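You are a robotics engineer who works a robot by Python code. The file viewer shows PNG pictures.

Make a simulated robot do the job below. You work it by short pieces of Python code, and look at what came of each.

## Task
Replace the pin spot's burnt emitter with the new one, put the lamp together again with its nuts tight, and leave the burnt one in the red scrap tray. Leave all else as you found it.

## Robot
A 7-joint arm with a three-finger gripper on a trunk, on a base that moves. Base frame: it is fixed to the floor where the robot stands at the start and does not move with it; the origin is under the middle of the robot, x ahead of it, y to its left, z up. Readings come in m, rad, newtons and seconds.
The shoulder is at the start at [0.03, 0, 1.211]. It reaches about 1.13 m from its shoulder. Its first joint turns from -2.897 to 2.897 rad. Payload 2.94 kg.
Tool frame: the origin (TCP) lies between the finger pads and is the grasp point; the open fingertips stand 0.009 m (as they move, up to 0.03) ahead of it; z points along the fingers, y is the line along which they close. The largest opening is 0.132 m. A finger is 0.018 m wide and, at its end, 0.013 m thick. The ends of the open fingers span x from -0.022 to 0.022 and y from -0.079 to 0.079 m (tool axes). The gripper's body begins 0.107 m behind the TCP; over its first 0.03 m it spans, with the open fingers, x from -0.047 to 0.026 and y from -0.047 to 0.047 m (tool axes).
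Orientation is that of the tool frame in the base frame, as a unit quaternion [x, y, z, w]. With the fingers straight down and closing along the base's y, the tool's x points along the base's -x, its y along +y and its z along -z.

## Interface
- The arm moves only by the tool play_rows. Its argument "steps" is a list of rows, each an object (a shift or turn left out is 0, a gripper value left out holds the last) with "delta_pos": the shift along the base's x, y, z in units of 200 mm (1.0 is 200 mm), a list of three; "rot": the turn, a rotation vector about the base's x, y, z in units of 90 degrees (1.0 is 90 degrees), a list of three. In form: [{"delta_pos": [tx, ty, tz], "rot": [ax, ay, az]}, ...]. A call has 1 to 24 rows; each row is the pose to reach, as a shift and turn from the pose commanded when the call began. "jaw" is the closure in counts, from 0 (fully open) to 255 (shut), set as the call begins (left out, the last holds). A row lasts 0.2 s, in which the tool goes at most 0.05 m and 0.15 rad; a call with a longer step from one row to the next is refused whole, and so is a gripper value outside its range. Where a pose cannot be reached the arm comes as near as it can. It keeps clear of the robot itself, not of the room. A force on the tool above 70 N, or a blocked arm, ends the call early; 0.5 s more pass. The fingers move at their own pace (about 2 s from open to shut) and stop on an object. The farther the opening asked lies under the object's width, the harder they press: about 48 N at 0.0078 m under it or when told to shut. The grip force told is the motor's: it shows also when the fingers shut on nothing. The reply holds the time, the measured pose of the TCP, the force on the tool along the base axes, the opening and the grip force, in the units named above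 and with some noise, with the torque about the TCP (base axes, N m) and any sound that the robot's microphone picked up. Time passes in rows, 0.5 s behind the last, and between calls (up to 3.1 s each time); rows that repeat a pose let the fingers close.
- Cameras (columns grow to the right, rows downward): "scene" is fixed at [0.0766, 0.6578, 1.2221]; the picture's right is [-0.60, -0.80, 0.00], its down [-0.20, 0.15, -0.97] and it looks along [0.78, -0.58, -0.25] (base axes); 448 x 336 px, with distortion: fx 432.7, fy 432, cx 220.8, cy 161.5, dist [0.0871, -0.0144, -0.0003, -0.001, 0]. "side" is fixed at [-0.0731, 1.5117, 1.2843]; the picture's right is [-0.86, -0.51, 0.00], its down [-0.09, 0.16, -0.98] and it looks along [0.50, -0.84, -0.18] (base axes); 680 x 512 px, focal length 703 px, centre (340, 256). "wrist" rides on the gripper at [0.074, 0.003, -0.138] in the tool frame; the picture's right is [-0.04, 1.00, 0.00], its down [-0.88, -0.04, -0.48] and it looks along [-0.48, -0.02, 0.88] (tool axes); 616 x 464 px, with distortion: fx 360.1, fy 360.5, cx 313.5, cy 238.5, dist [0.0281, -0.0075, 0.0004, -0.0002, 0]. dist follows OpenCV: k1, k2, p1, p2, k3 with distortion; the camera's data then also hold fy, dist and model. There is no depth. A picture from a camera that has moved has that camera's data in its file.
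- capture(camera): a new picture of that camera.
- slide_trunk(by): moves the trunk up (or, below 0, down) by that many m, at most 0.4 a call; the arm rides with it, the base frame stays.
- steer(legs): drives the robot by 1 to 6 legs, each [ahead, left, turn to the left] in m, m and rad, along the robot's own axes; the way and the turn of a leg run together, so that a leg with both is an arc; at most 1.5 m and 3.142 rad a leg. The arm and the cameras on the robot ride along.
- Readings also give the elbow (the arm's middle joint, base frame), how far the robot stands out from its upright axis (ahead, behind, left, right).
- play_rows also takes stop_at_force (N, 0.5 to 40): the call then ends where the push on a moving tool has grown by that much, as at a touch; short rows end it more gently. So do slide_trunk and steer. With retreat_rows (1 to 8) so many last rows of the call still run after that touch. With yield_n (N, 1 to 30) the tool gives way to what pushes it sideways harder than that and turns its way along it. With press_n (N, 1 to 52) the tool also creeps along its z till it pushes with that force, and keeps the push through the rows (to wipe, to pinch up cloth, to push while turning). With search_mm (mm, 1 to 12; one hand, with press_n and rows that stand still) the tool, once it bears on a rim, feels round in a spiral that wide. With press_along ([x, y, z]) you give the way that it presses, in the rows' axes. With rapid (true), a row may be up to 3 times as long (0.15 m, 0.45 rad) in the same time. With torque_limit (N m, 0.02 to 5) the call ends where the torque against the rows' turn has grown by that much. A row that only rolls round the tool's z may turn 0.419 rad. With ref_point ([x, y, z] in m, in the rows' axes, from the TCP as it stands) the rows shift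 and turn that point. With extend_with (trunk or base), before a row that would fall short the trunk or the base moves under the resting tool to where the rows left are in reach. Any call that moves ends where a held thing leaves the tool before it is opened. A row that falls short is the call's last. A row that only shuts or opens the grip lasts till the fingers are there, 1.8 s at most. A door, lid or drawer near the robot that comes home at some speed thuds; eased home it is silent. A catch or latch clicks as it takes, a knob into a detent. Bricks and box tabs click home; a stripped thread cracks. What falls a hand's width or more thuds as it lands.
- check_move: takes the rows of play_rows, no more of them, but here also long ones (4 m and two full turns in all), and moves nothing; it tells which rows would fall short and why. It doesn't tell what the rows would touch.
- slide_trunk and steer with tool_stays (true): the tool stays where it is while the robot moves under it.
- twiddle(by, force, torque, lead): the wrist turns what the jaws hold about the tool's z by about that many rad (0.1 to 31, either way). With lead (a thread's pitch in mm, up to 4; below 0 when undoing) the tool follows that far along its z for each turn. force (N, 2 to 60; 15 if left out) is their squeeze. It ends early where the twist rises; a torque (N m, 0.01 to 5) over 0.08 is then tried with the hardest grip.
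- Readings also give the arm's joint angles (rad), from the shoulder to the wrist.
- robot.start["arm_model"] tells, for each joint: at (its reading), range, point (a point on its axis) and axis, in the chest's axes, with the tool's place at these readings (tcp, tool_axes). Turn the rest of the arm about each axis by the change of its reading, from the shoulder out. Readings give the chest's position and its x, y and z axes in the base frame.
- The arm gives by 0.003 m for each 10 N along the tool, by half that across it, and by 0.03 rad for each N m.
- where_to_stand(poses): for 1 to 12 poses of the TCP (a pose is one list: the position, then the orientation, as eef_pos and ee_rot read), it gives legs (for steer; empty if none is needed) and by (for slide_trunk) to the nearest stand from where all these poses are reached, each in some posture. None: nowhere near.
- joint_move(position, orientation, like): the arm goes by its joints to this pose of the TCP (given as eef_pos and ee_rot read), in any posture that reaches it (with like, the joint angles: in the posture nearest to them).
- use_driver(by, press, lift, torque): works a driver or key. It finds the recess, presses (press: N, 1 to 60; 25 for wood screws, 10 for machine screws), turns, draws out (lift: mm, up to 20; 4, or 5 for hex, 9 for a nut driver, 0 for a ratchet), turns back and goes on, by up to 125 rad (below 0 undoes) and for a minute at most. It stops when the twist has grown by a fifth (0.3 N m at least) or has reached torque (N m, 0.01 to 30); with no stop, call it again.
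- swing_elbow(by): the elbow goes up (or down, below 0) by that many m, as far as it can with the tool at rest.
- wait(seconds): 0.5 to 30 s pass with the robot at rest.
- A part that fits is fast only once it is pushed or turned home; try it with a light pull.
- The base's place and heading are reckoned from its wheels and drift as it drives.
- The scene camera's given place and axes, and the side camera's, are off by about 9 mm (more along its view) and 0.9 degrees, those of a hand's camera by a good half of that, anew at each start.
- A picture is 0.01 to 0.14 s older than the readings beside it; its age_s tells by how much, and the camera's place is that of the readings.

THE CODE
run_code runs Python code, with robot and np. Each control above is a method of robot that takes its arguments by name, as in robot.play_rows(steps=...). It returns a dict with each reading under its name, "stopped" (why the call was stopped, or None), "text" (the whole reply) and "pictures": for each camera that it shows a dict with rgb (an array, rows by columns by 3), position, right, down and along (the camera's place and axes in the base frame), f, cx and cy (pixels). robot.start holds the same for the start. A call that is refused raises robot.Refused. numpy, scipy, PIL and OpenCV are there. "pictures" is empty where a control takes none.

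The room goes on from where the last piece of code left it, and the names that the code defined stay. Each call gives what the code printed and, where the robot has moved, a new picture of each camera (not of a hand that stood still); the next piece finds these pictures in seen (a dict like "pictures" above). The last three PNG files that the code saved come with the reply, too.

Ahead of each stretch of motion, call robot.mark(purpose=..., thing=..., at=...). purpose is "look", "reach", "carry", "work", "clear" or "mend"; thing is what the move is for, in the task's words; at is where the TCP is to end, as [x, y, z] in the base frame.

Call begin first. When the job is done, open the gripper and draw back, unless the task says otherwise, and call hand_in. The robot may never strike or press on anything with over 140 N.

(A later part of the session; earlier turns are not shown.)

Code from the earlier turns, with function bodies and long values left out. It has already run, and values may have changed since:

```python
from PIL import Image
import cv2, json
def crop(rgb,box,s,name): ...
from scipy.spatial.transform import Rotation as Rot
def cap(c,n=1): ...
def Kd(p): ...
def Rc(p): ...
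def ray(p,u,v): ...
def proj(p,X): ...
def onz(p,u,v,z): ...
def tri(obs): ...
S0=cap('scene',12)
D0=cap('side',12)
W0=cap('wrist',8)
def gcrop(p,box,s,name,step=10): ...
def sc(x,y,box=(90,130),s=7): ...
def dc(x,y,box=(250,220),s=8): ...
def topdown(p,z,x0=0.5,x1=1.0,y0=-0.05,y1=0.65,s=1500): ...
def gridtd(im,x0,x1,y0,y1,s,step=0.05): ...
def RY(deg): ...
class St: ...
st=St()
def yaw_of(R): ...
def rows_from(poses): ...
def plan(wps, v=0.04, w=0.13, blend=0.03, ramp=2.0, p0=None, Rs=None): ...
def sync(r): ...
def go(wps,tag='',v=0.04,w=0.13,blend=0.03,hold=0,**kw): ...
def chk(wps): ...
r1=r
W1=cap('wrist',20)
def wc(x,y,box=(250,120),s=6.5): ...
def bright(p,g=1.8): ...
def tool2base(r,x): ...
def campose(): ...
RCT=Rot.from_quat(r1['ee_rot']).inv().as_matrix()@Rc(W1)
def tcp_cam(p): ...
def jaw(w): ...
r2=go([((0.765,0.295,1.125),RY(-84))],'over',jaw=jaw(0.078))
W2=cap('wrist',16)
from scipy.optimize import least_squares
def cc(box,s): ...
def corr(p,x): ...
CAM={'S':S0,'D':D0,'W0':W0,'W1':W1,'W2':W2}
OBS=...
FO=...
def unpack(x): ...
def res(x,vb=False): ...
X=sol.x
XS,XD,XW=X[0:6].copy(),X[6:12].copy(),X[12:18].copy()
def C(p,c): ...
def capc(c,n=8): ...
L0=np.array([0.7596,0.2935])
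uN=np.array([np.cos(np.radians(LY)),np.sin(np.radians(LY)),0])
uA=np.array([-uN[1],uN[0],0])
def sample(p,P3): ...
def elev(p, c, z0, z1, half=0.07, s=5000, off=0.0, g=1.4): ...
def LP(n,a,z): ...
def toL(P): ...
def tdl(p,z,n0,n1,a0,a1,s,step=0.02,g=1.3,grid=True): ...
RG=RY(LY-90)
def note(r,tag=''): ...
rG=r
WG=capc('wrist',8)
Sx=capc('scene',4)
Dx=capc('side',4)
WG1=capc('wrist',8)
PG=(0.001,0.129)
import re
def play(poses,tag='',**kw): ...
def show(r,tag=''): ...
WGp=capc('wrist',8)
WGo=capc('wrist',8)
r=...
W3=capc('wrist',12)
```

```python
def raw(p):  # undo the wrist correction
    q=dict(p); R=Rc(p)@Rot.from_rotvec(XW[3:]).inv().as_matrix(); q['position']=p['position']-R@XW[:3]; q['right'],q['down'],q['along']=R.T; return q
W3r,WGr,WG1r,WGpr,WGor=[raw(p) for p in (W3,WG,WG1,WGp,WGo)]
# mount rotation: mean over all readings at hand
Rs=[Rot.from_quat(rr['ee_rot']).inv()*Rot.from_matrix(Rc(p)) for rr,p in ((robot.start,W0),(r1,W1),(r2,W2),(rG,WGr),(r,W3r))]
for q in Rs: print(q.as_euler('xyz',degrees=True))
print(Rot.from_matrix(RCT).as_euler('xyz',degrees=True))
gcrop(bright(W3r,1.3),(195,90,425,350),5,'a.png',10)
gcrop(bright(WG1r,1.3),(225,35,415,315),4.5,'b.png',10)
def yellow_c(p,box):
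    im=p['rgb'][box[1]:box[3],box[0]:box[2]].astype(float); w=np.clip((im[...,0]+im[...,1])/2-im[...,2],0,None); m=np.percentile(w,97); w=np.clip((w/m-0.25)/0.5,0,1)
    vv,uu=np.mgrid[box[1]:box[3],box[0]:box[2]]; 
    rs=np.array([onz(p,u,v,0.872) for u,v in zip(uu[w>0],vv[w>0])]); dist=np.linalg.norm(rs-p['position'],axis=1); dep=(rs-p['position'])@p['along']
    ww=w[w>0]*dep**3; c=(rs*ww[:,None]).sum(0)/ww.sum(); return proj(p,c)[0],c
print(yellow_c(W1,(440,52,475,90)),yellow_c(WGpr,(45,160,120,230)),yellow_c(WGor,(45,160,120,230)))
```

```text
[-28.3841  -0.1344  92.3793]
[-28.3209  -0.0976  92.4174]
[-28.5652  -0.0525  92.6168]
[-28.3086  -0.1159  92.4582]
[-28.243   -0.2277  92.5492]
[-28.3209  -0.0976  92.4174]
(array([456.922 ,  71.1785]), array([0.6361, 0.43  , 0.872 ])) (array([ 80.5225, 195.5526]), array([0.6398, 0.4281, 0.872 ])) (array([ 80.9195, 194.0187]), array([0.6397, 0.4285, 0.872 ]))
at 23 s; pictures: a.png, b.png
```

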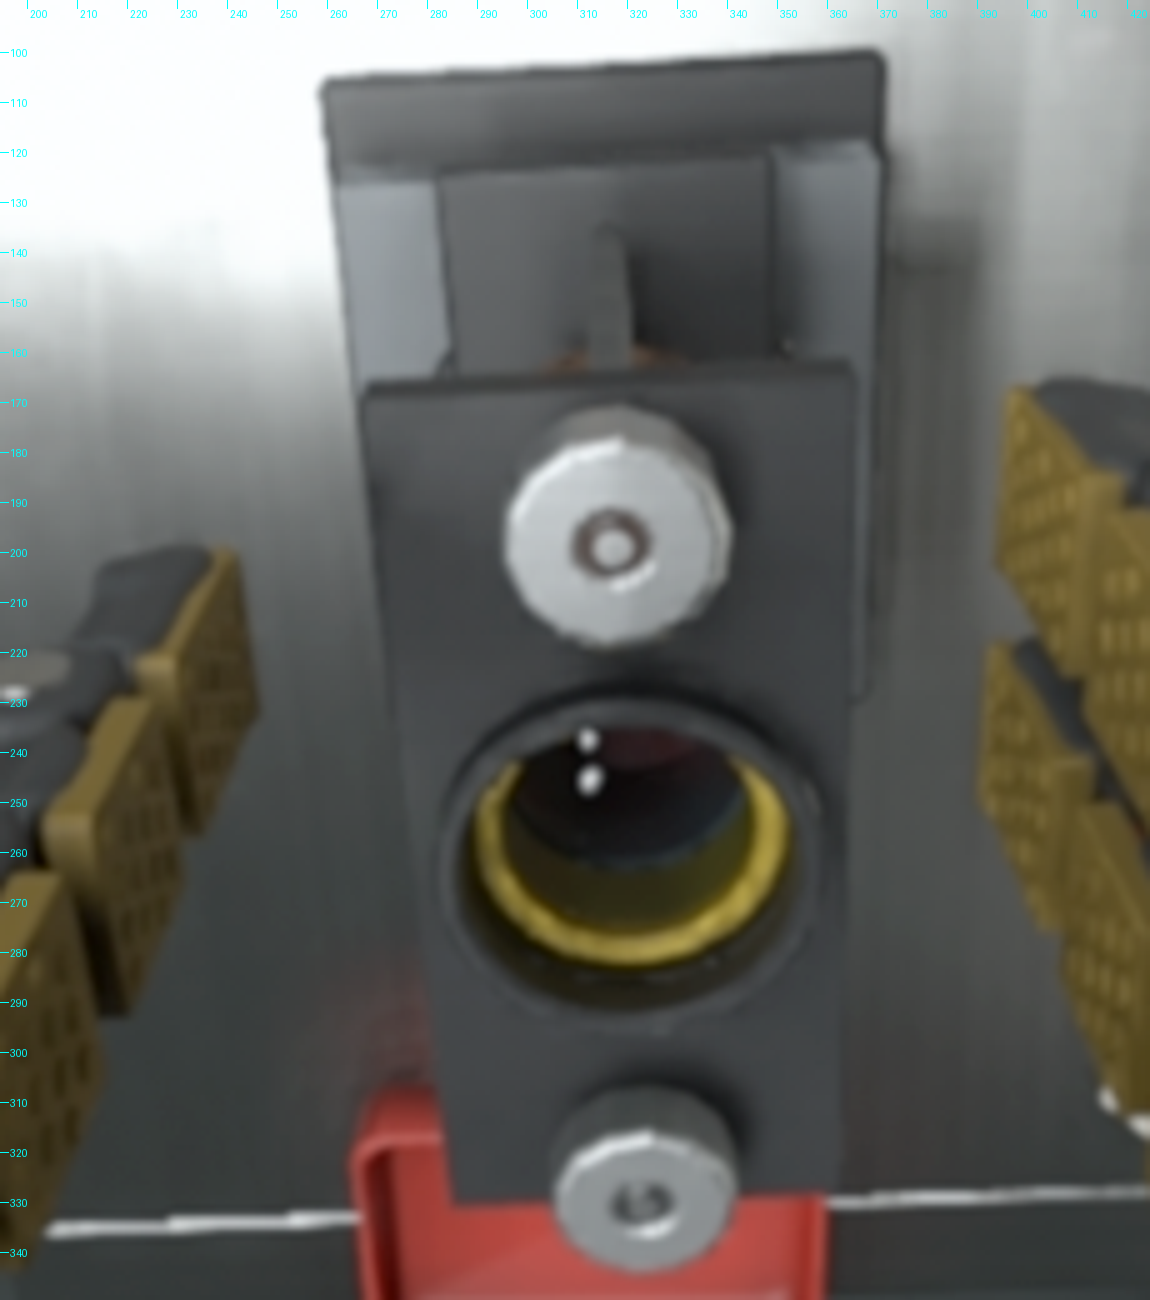

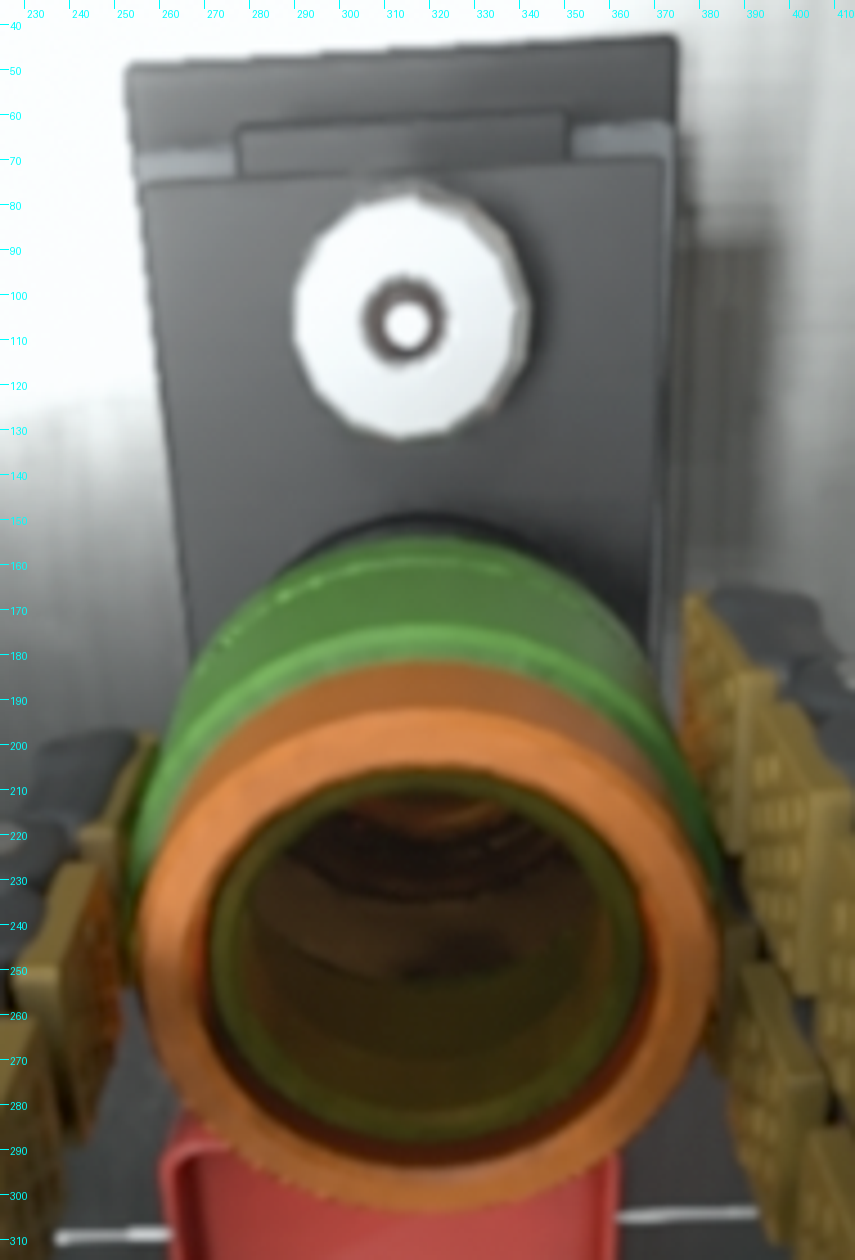

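```python
RCT=Rot.concatenate(Rs).mean().as_matrix()
w3=cc((195,90),5); wg=cc((225,35),4.5)
CAM.update({'W3':W3r,'WG1':WG1r,'WGp':WGpr})
OBS['nutL']+=[('W3',w3(611,543)),('WG1',wg(404,320))]
OBS['nutR']+=[('W3',w3(642,1201))]
OBS['emit']=[('W1',(456.92,71.18)),('WGp',(80.52,195.55))]+OBS['emit'][1:]
OBS['tp_nl']+=[('W3',w3(360,402)),('WG1',wg(139,184))]
OBS['tp_fl']+=[('W3',w3(856,378)),('WG1',wg(664,156))]
OBS['tp_nr']+=[('W3',w3(453,1207))]
OBS['b_nl']+=[('W3',w3(320,84)),('WG1',wg(124,63))]
OBS['b_fl']+=[('W3',w3(885,54)),('WG1',wg(679,34))]
OBS['lp_nl']+=[('W3',w3(438,178)),('WG1',wg(235,126))]
OBS['lp_fl']+=[('W3',w3(775,156)),('WG1',wg(570,110))]
def rd(p):
    t,R=tcp_cam(p); return {'eef_pos':t,'ee_rot':R.as_quat()}
mp={id(r1):rd(W1),id(r2):rd(W2),id(robot.start):rd(W0)}
FO=[(c,mp.get(id(rr),rr),t,uv) for c,rr,t,uv in FO]
r3=rd(W3r)
FO+=[('W3',r3,(.009,-.036,1),w3(238,551)),('W3',r3,(-.009,-.036,1),w3(261,716)),('W3',r3,(.022,.036,1),w3(1008,386)),('W3',r3,(.004,.036,1),w3(995,565)),('W3',r3,(-.004,.036,1),w3(988,645)),('W3',r3,(-.022,.036,1),w3(976,797))]
sol=least_squares(res,X,x_scale=0.01,loss='soft_l1'); X=sol.x; res(X,True)
cams,tip,dy,cir,pt=unpack(X); print(X[:18].reshape(3,6),tip,dy,cir,toL(cir[:3])*1000); 
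for n in pt: print(n,pt[n],np.round(toL(pt[n])*1000,1))
print(toL(r3['eef_pos'])*1000)
```

```text
nutL W1 [0.2 0.2]
nutL W2 [-0.1 -0.2]
nutL S [-0.1 -0.4]
nutL D [0.3 0.2]
nutL W3 [ 1.9 -0.1]
nutL WG1 [-0.7  0.3]
nutR W1 [-0.3 -0.4]
nutR W2 [-0.5 -0.2]
nutR S [-1.   0.5]
nutR W3 [1.2 0.2]
emit W1 [0.1 0.2]
emit WGp [-0.1  0.2]
emit S [-0.1  0.5]
emit D [-0.2  0.2]
tp_nl W1 [0.4 0.9]
tp_nl W2 [-0.4  0.3]
tp_nl S [ 0.4 -0.9]
tp_nl D [-0.2 -0.2]
tp_nl W3 [ 1.3 -1.2]
tp_nl WG1 [-1.   0.3]
tp_nr W1 [-0.4  0. ]
tp_nr W2 [-0.5  0.1]
tp_nr S [0.1 0. ]
tp_nr D [0.1 0.2]
tp_nr W3 [ 0.8 -0.8]
tp_fl W1 [0.1 0.3]
tp_fl W2 [-0.3  0.2]
tp_fl S [-0.4  0.3]
tp_fl W3 [ 2.3 -0.9]
tp_fl WG1 [-0.6  0.4]
lp_nl W1 [-0.  0.]
lp_nl W2 [-0.3  0.1]
lp_nl S [ 1.  -0.2]
lp_nl D [-0.4  0. ]
lp_nl W3 [ 1.2 -1.5]
lp_nl WG1 [-0.4  0.2]
lp_fl W2 [-0.2 -0.1]
lp_fl S [ 0.4 -1.1]
lp_fl D [0.1 1. ]
lp_fl W3 [ 1.4 -0.1]
lp_fl WG1 [-0.3  0. ]
b_nl W1 [-0.5  0.3]
b_nl W2 [-0.3 -0.2]
b_nl S [-0.5  0.1]
b_nl D [ 0.3 -0.1]
b_nl W3 [ 1.4 -0.6]
b_nl WG1 [-0.7  0.5]
b_nr W1 [0.1 0.1]
b_nr S [0.1 0.1]
b_nr D [ 0.2 -0.6]
b_fl W2 [ 0. -0.]
b_fl S [0.1 0.2]
b_fl D [-0.1 -0.1]
b_fl W3 [ 1.2 -0.3]
b_fl WG1 [-0.8  0.2]
sheetBR W1 [ 0.2 -0.6]
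sheetBR W0 [-0.3  0.2]
sheetBR S [-0.2 -0.5]
sheet_or W1 [ 0.2 -0.2]
sheet_or W0 [-0.2  0.2]
sheet_or D [ 0.1 -0.2]
F W1 (0.009, -0.066, 0) [-0.5 -0.4]
F W1 (-0.009, -0.066, 0) [ 0.5 -1.3]
F W1 (0.022, 0.066, 0) [ 1.4 -0.5]
F W1 (0.004, 0.066, 0) [0.2 0.5]
F W1 (-0.004, 0.066, 0) [ 0.1 -0.2]
F W1 (-0.022, 0.066, 0) [-0.8  0.4]
F W2 (0.009, -0.0391, 1) [-0.2 -0.8]
F W2 (-0.009, -0.0391, 1) [ 0.4 -0.9]
F W2 (0.022, 0.0391, 1) [ 0.4 -0.6]
F W2 (0.004, 0.0391, 1) [ 0. -0.]
F W2 (-0.004, 0.0391, 1) [ 0.2 -0.4]
F W2 (-0.022, 0.0391, 1) [-0.1  0.3]
F S (0.009, -0.066, 0) [-0.3  0.1]
F S (-0.009, -0.066, 0) [-0.1  0.1]
F S (0.022, 0.066, 0) [ 0.7 -0. ]
F D (0.009, -0.066, 0) [-0.5 -0.3]
F D (-0.009, -0.066, 0) [ 0.2 -0. ]
F D (0.022, 0.066, 0) [ 0.5 -0.3]
F S (0.009, -0.066, 0) [-0.  0.]
F S (-0.009, -0.066, 0) [0.4 0.1]
F D (0.009, -0.066, 0) [-0.4  0.2]
F D (-0.009, -0.066, 0) [0.  0.3]
F S (0.022, 0.0391, 1) [-0.2  0.2]
F S (0.004, 0.0391, 1) [ 0.1 -0.2]
F S (-0.004, 0.0391, 1) [-0.1  0.2]
F S (-0.022, 0.0391, 1) [ 0.1 -0. ]
F D (0.022, 0.0391, 1) [ 0.6 -0.2]
F D (-0.022, 0.0391, 1) [-1.  -0.2]
F D (0.009, -0.0391, 1) [ 0.1 -0.4]
F W3 (0.009, -0.036, 1) [ 0.2 -0.3]
F W3 (-0.009, -0.036, 1) [ 0.5 -0. ]
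F W3 (0.022, 0.036, 1) [-0.1  0.2]
F W3 (0.004, 0.036, 1) [-0.2  0.9]
F W3 (-0.004, 0.036, 1) [ 0.1 -0. ]
F W3 (-0.022, 0.036, 1) [0.3 1.1]
C W2 0.04
C W2 0.3
C W2 -0.13
C W2 -0.1
C W1 -0.06
C W1 -0.03
C W1 0.11
C W1 -0.09
[[ 0.0067  0.004  -0.0236  0.0147  0.0046  0.0023]
 [ 0.0015 -0.0015  0.0021  0.0013 -0.0031  0.0123]
 [-0.0021 -0.0029  0.0049 -0.0088  0.0016 -0.0018]] [0.0088 0.0275] 7.44883364406262e-05 [0.7589 0.294  1.0686 0.0209] [  -0.6435    0.5922 1068.6104]
nutL [0.7527 0.3405 1.0401] [  -0.8   47.5 1040.1]
nutR [0.7651 0.2475 1.0402] [  -0.5  -46.4 1040.2]
emit [0.6391 0.4275 0.8686] [-102.2  148.4  868.6]
tp_nl [0.7235 0.3492 1.0248] [ -28.6   59.9 1024.8]
tp_nr [0.7396 0.2308 1.0249] [ -28.   -59.6 1024.9]
tp_fl [0.7788 0.3567 1.0248] [  27.2   60.2 1024.8]
lp_nl [0.7224 0.3478 0.8964] [-29.9  58.6 896.4]
lp_fl [0.7806 0.3556 0.8971] [ 28.9  58.9 897.1]
b_nl [0.6967 0.3541 0.8562] [-54.5  68.2 856.2]
b_nr [0.7152 0.2185 0.8561] [-53.7 -68.6 856.1]
b_fl [0.8032 0.3685 0.8562] [ 52.9  68.8 856.2]
sheetBR [0.9012 0.1221 0.8553] [ 118.3 -188.2  855.3]
sheet_or [0.9107 0.214  0.8951] [139.6 -98.3 895.1]
[  -0.9857   47.5241 1087.5525]
at 23 s; pictures: none, as the robot has not moved
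```

```python
XS,XD,XW=X[0:6].copy(),X[6:12].copy(),X[12:18].copy()
ZT=0.8485; ZN=1.0401
def rel(p,u,v,z):
    t,R=tcp_cam(raw(p)); d=onz(p,u,v,z)-t; return np.array([d@uN,d@uA,d[2]])
W3=C(W3r,'wrist')
e=rel(W3,*w3(611,543),ZN); print('nutL rel',e*1000,' nutR rel',rel(W3,*w3(642,1201),ZN)*1000)
WGc=C(WGr,'wrist')
tgt=toL(st.p)+[e[0],e[1],0]; print(tgt)
robot.mark(purpose='reach',thing='left nut',at=list(LP(tgt[0],tgt[1],1.0628)))
r=go([(LP(tgt[0],tgt[1],1.0628),RG)],'down',v=0.007,hold=1,jaw=jaw(0.036)); note(r)
W4=capc('wrist',12); Sx=capc('scene',6); Dx=capc('side',6)
def tdrel(p,z,half=0.03,s=14000,ca=0,cn=0,step=0.005,g=1.3):
    t,R=tcp_cam(raw(p)); ax=R.apply([0,0,1.]); c=t+ax*0  
    aa=np.arange(ca+half,ca-half,-1/s); nn=np.arange(cn+half,cn-half,-1/s); A,N=np.meshgrid(aa,nn)
    P3=np.r_[c[:2],z]+N[...,None]*uN+A[...,None]*uA
    im=sample(p,P3); im=(255*(im/255.)**(1/g)).astype(np.uint8).copy()
    for n in np.arange(np.ceil((cn-half)/step)*step,cn+half,step):
        r_=int(round((cn+half-n)*s)); cv2.putText(im,'%d'%round(n*1000),(2,r_+4),0,0.4,(0,255,255))
        for a in np.arange(np.ceil((ca-half)/step)*step,ca+half,step):
            cv2.drawMarker(im,(int(round((ca+half-a)*s)),r_),(255,0,0) if abs(a)+abs(n)<1e-6 else (0,220,255),0,15 if abs(a)+abs(n)<1e-6 else 5,1)
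    for a in np.arange(np.ceil((ca-half)/step)*step,ca+half,step): cv2.putText(im,'%d'%round(a*1000),(int(round((ca+half-a)*s))-8,12),0,0.4,(0,255,255))
    return im
Image.fromarray(tdrel(W4,ZN)).save('a.png')
NL=LP(0,0.047,0)
Image.fromarray(np.hstack([elev(Sx,NL,1.0,1.08,half=.045,s=8000),elev(Dx,NL,1.0,1.08,half=.045,s=8000)])).save('b.png')
```

```text
nutL rel [ -0.8364  -0.0549 -47.4525]  nutR rel [ -0.3116 -93.6906 -47.4525]
[0.0002 0.0479 1.088 ]
down t=24.1 yaw -82.62 F [0.1, -0.1, 0.0] T [0.02, -0.01, 0.0] gap 0.0363 gf 0.1
   L cmd [   0.2   47.9 1062.8] eef [  -0.1   47.1 1063.6] cam [  -1.9   46.9 1062.7] camyaw -82.60 [-0.2 -2.2]
at 24 s; pictures: scene, wrist, side, a.png, b.png
```

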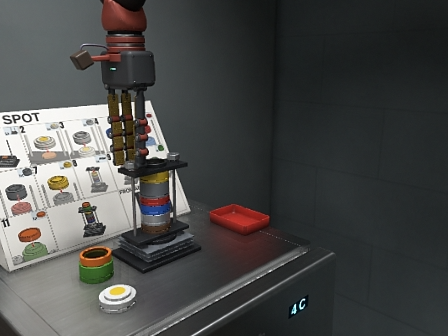

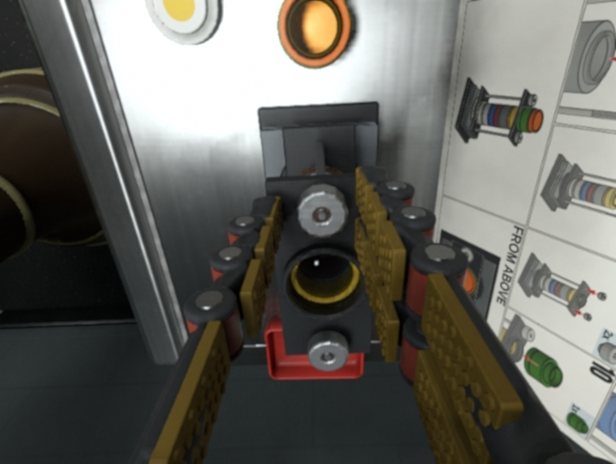

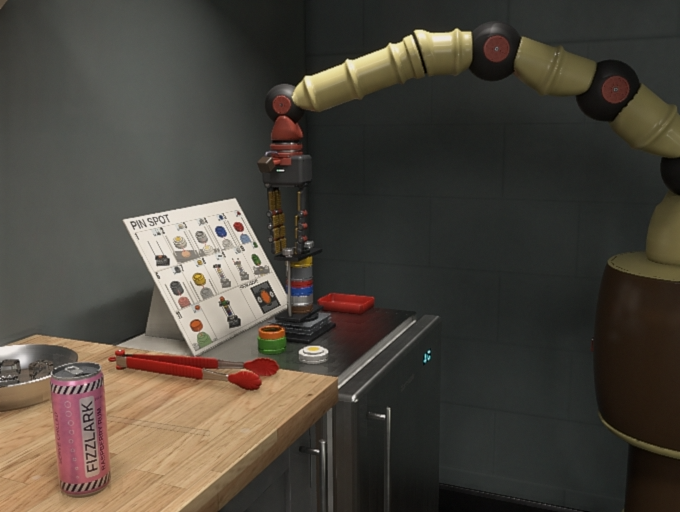

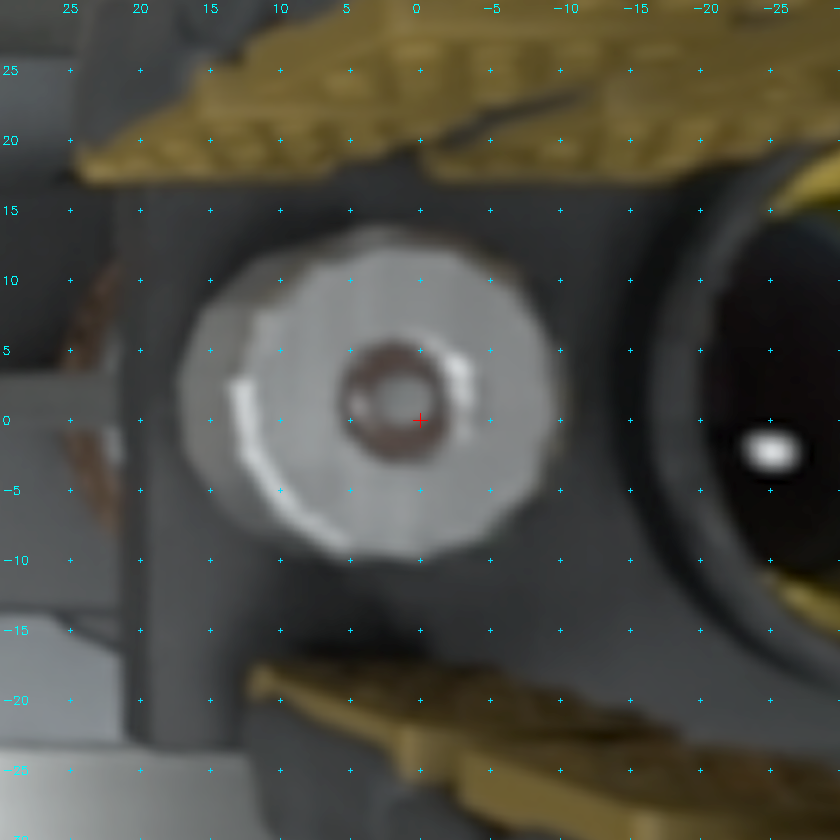

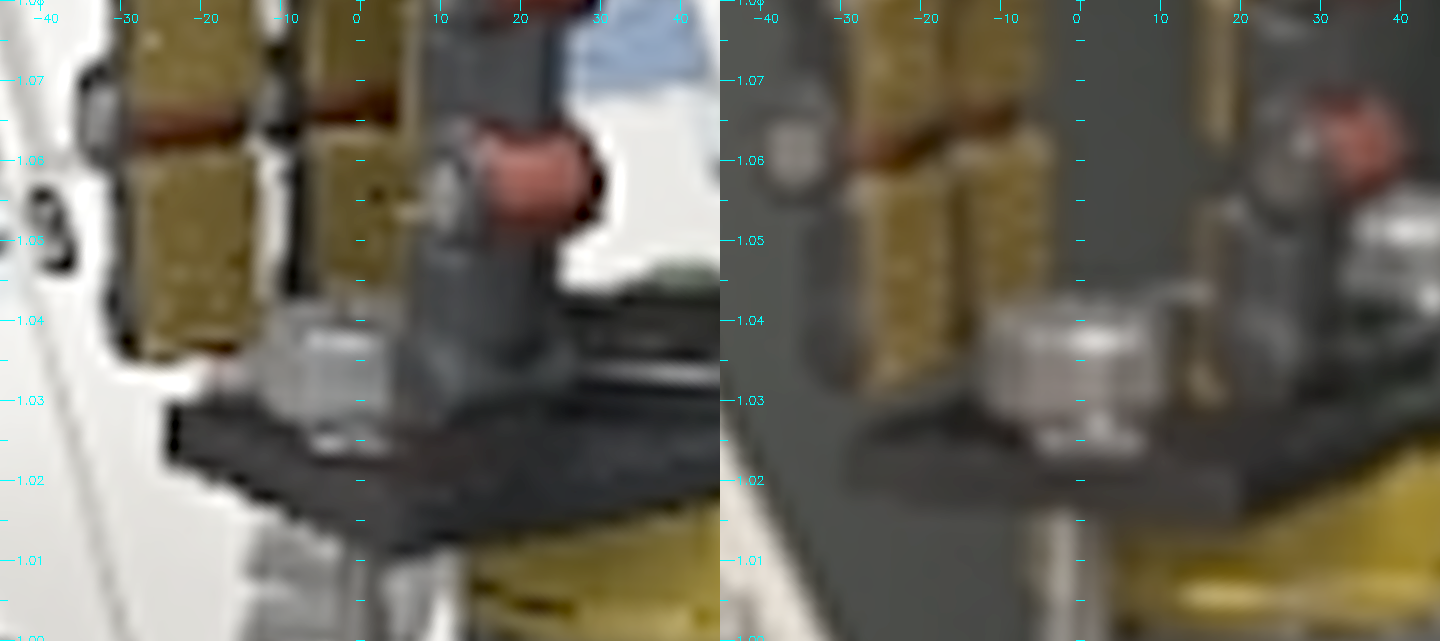

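```python
tgt=toL(st.p)+[0.0014,0.0011,0.0005]
robot.mark(purpose='reach',thing='left nut',at=list(LP(*tgt)))
r=play([(LP(*tgt),RG)]*5,'grip',jaw=jaw(0.020)); note(r)
W4=capc('wrist',12)
Image.fromarray(tdrel(W4,ZN)).save('a.png')
```

```text
grip t=25.7 yaw -82.62 F [-1.7, 0.6, -0.7] T [0.0, 0.05, -0.01] gap 0.0232 gf 13.9
   | mean force: [-0.33, 0.13, 0.02]
   L cmd [   1.6   49.  1063.3] eef [   0.6   47.3 1065.1] cam [  -0.8   46.8 1063.8] camyaw -82.70 [0.8 2.2]
at 26 s; pictures: scene, wrist, side, a.png
```

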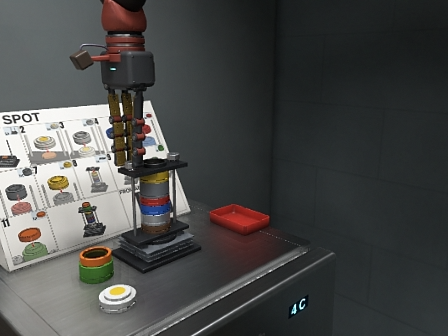

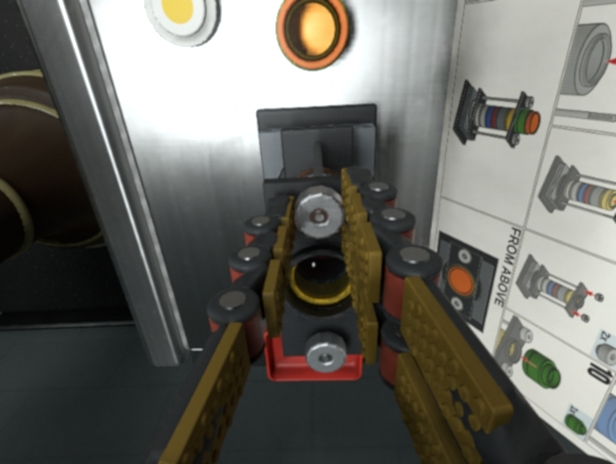

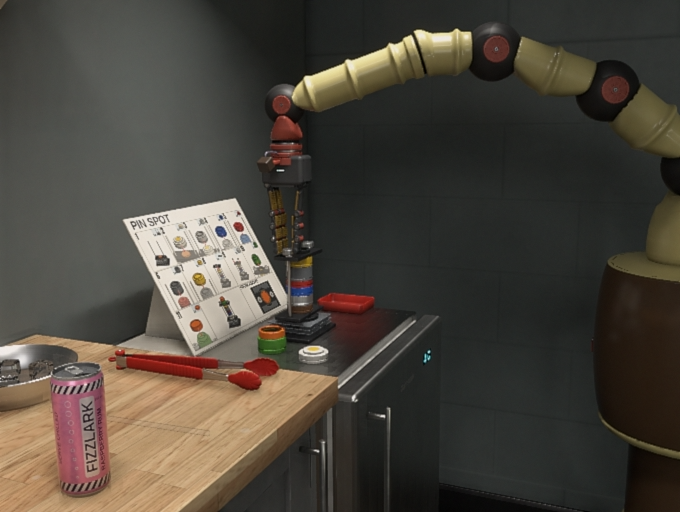

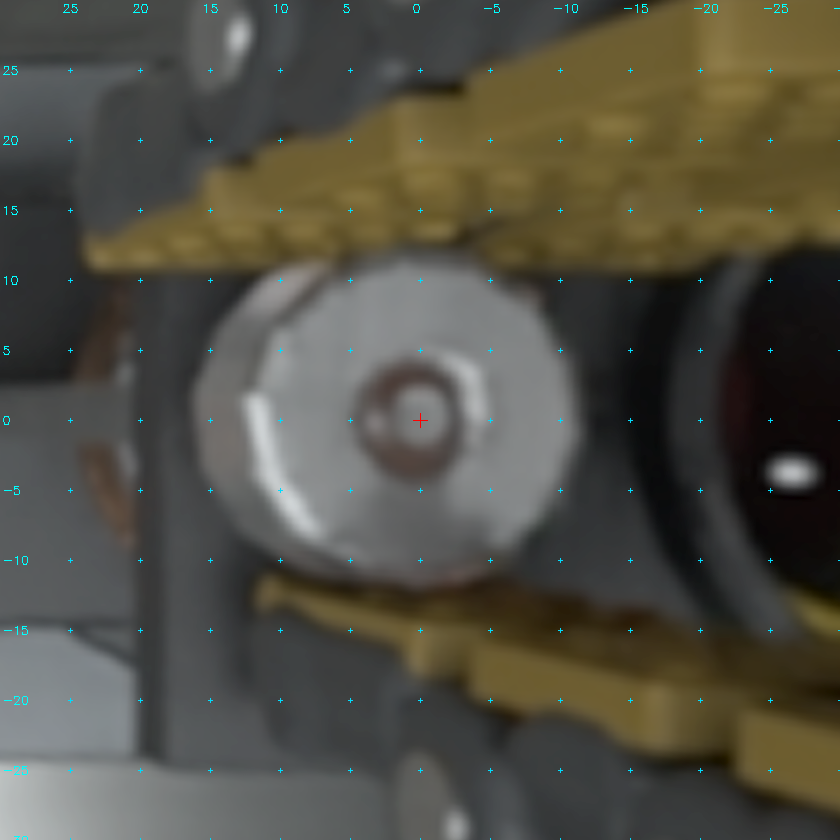

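```python
cNL=st.p.copy(); W4g=W4
robot.mark(purpose='work',thing='left nut',at=list(st.p+[0,0,0.003]))
r=robot.twiddle(by=-12.6,force=20,torque=0.8,lead=-1.0); st.last=r; print(r['text']); note(r)
W5=capc('wrist',10); Sx=capc('scene',8); Dx=capc('side',8)
Image.fromarray(tdrel(W5,ZN+0.002)).save('a.png')
Image.fromarray(np.hstack([elev(Sx,NL,1.0,1.08,half=.045,s=8000),elev(Dx,NL,1.0,1.08,half=.045,s=8000)])).save('b.png')
```

```text
time: 75.2
eef_pos: [0.7545, 0.3422, 1.0662]
ee_rot: [0.765, -0.644, -0.005, 0.004]
ft_force: [0.5, 0.2, 0.3]
mean force: [0.65, 0.11, -0.27]
wrist_torque: [0.01, 0.0, -0.02]
finger_gap: 0.0351
gripper_force: 0.1
joint angles: [-0.438, 0.88, 0.183, 0.813, 0.005, 1.269, -1.306]
elbow: [0.3812, 0.1646, 1.424]
trunk travel left (down, up): [-0.275, 0.265]
robot x, y, heading: [-0.003, 0.0008, -0.0]
stands out: [0.814, 0.27, 0.398, 0.27]
chest position: [0.008, 0.0042, 1.2103]
chest axes: [[1.0, 0.0, -0.0064], [0.0, 1.0, -0.0037], [0.0064, 0.0037, 1.0]]
fingers rolled: -12.601
strokes: 5
   L cmd [   1.6   49.  1063.3] eef [   1.2   49.  1066.2] cam [  -2.7   48.2 1065.6] camyaw 99.81 [-16.1  -0.4]
at 75 s; pictures: scene, wrist, side, a.png, b.png
```

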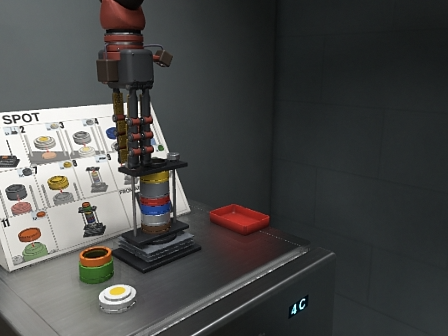

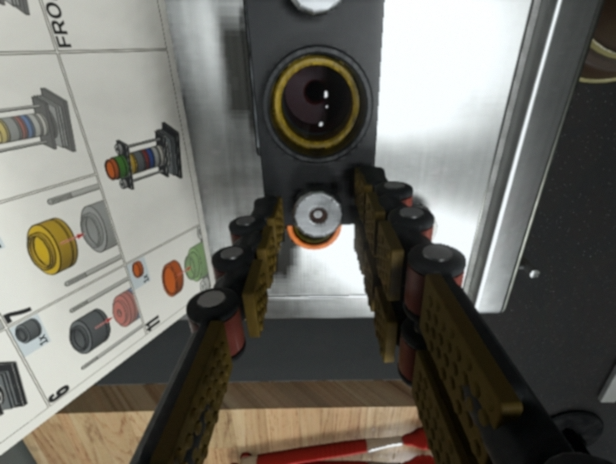

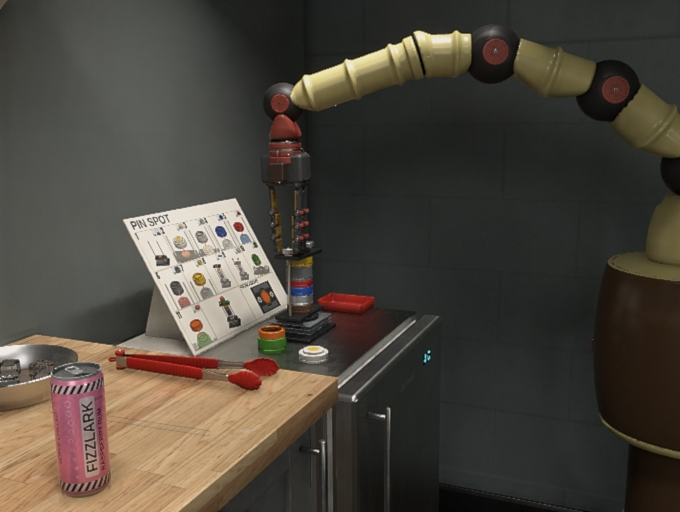

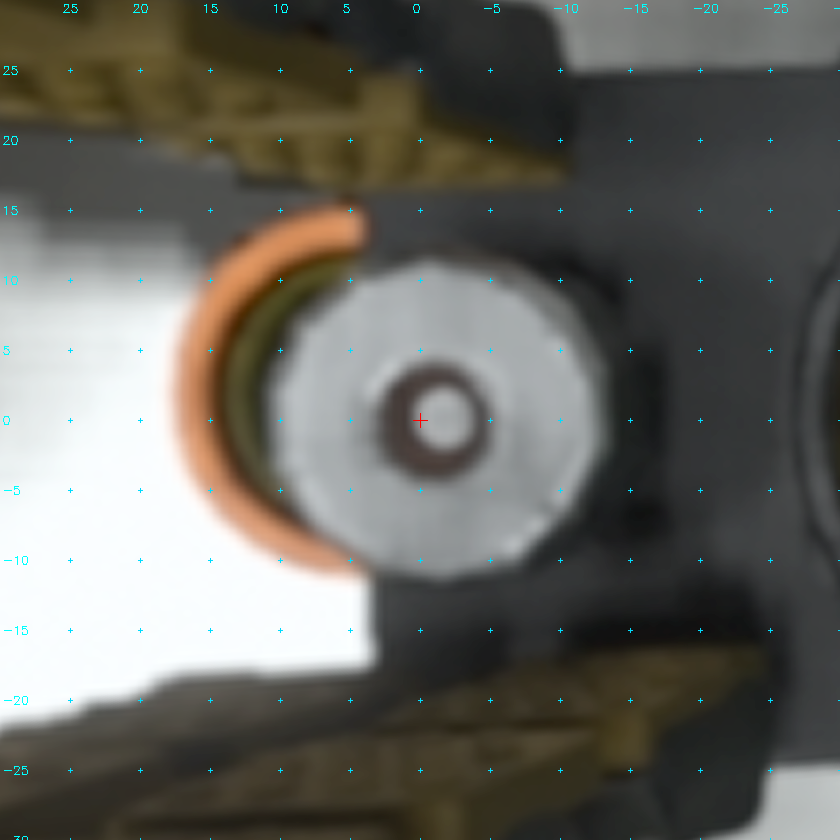

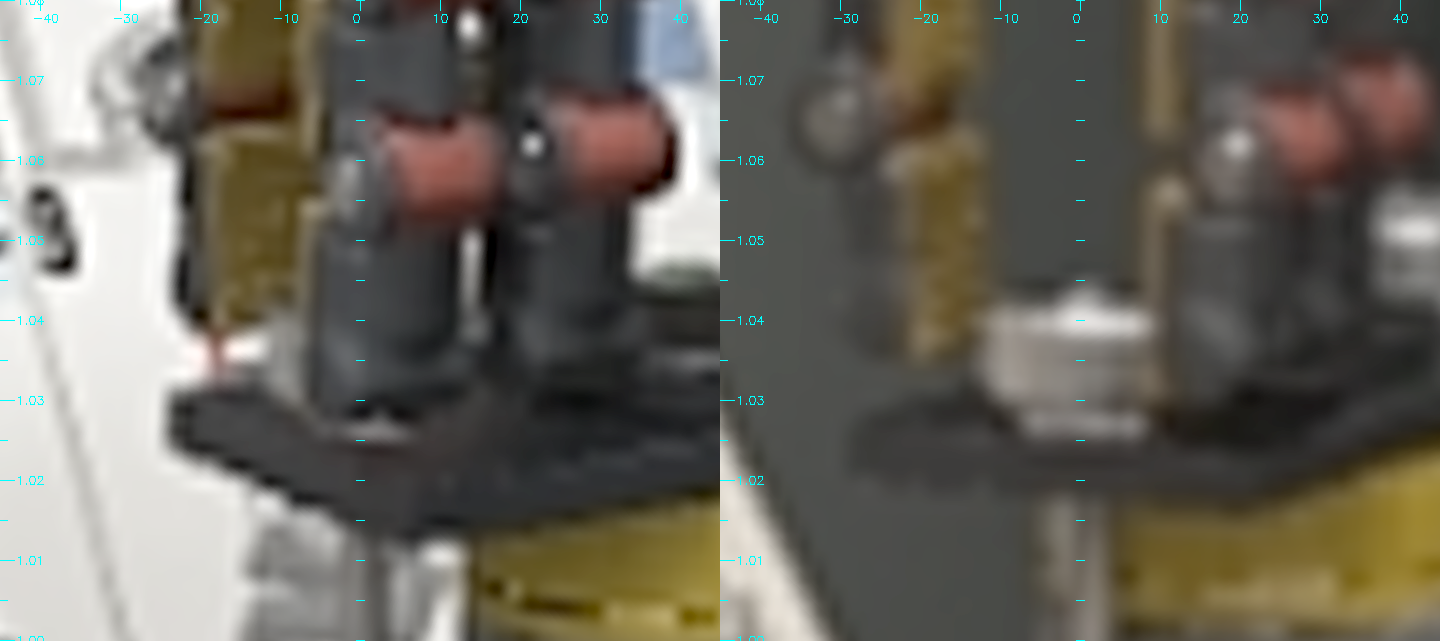

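```python
Sc,Dc=C(S0,'scene'),C(D0,'side')
Image.fromarray(np.hstack([elev(Sc,L0,0.84,1.07),elev(Sx,L0,0.84,1.07)])).save('a.png')
Image.fromarray(np.hstack([elev(Dc,L0,0.84,1.07),elev(Dx,L0,0.84,1.07)])).save('b.png')
Image.fromarray(tdl(W5,1.025,-0.05,0.05,-0.07,0.07,9000,0.01)).save('c.png')
```

```text
at 75 s; pictures: a.png, b.png, c.png
```

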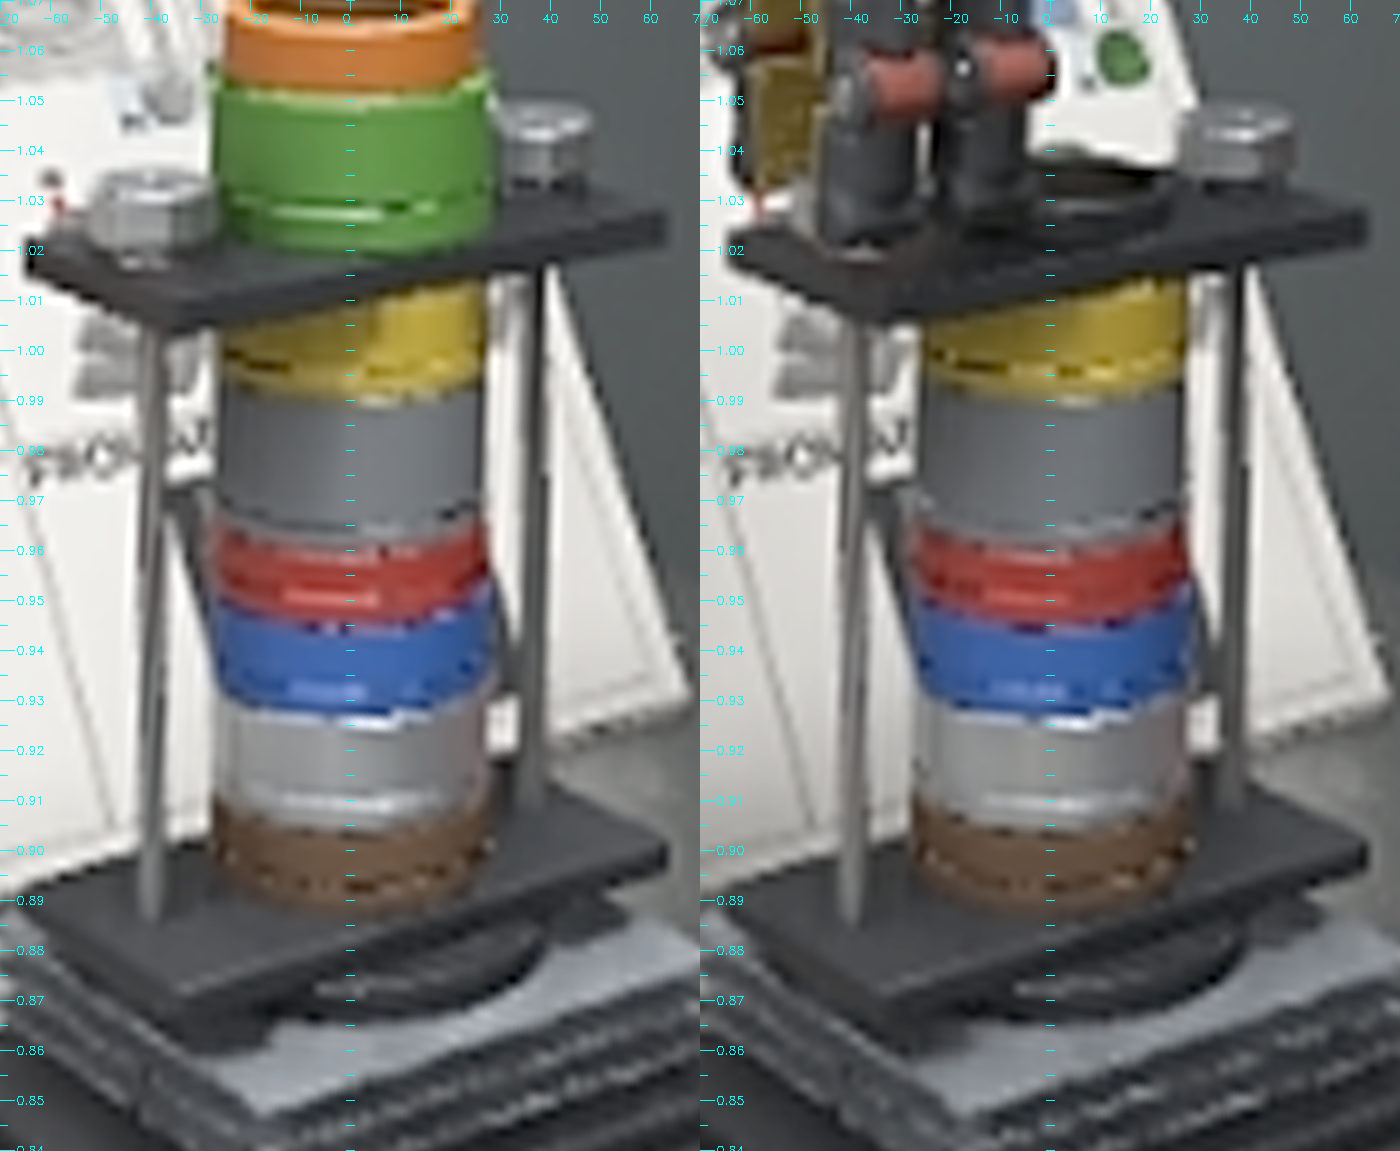

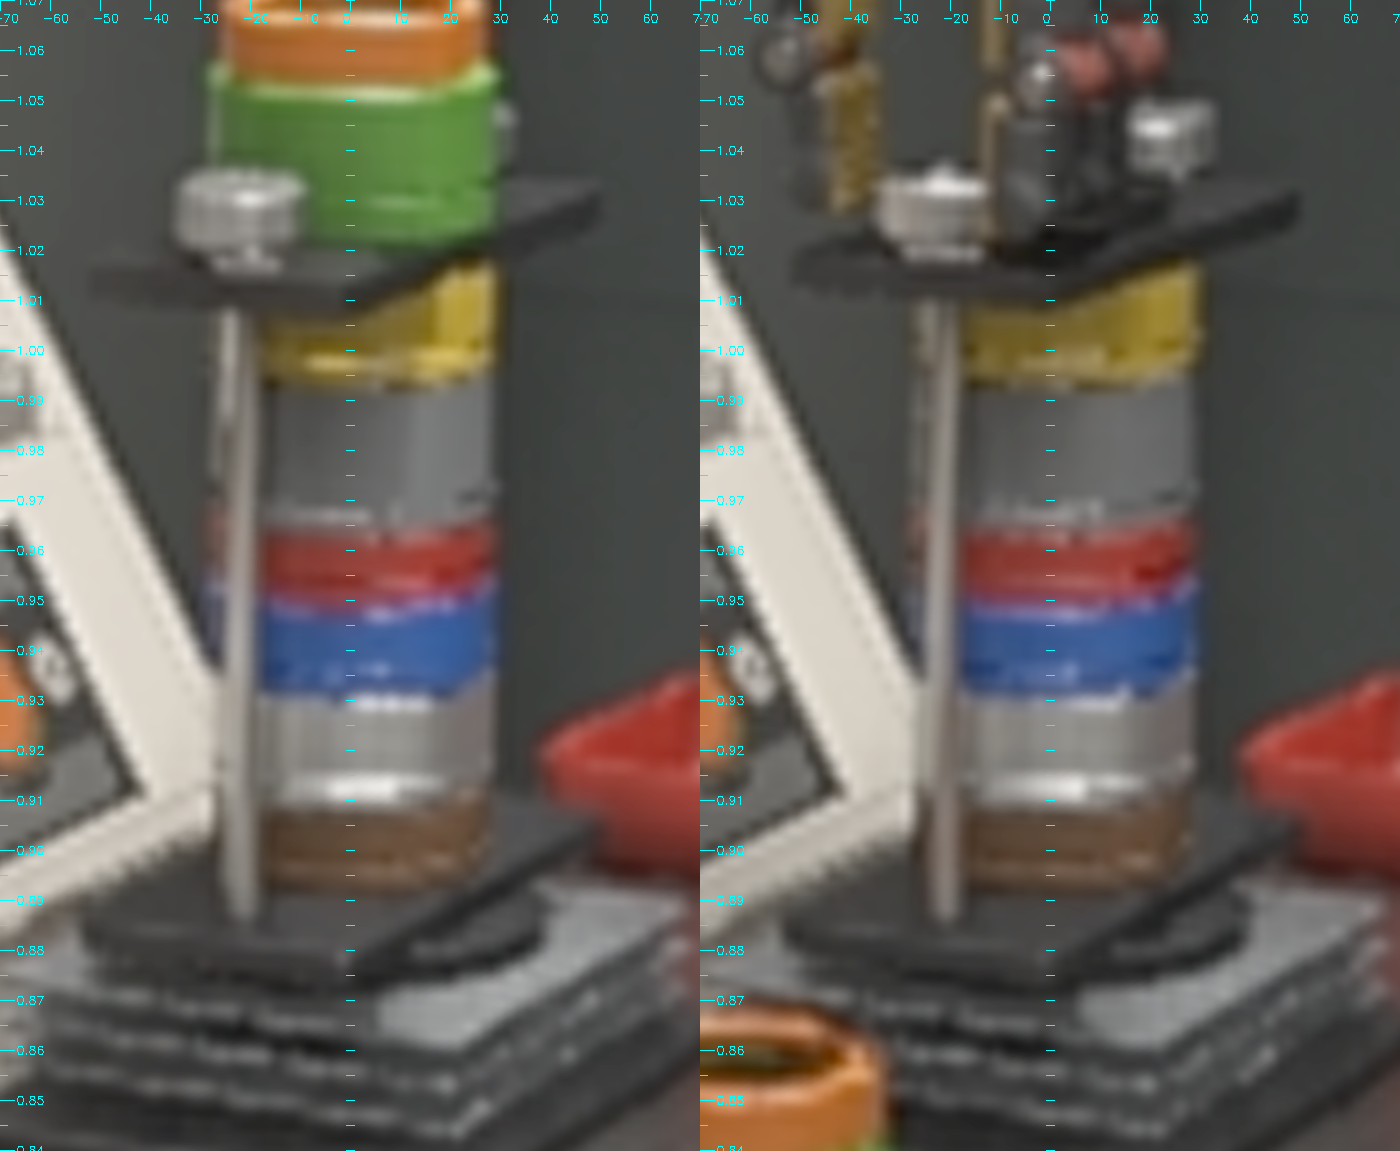

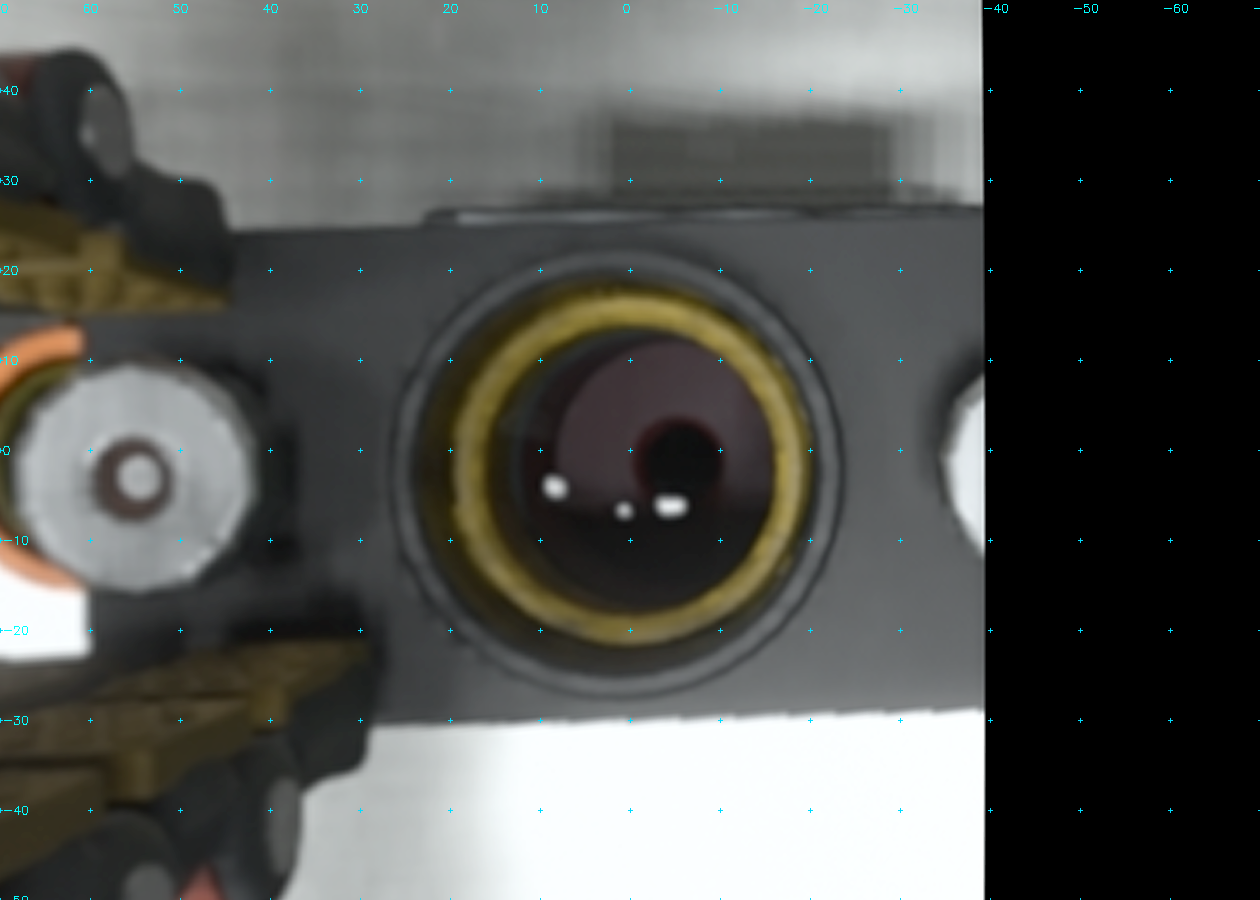

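```python
import datetime
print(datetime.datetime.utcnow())
robot.mark(purpose='work',thing='left nut',at=list(cNL+[0,0,0.007]))
r=robot.twiddle(by=-31,force=15,lead=-1.0); st.last=r; show(r); note(r)
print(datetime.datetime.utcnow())
W5=capc('wrist',10); Sx=capc('scene',8); Dx=capc('side',8)
Image.fromarray(tdrel(W5,ZN+0.007)).save('a.png')
Image.fromarray(np.hstack([elev(Sx,NL,1.0,1.08,half=.045,s=8000),elev(Dx,NL,1.0,1.08,half=.045,s=8000)])).save('b.png')
```

```text
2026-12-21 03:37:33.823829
 t=154.6 yaw 50.57 F [-0.5, -0.3, 0.0] T [-0.02, 0.0, -0.01] gap 0.0354 gf 0.0
   | mean force: [-0.35, 0.65, 0.0]
   | fingers rolled: -14.818
   | strokes: 7
   L cmd [   1.6   49.  1063.3] eef [   2.5   45.9 1067.8] cam [  -1.2   46.6 1068.9] camyaw 50.66 [-6.6  9.8]
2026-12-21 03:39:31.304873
at 155 s; pictures: scene, wrist, side, a.png, b.png
```

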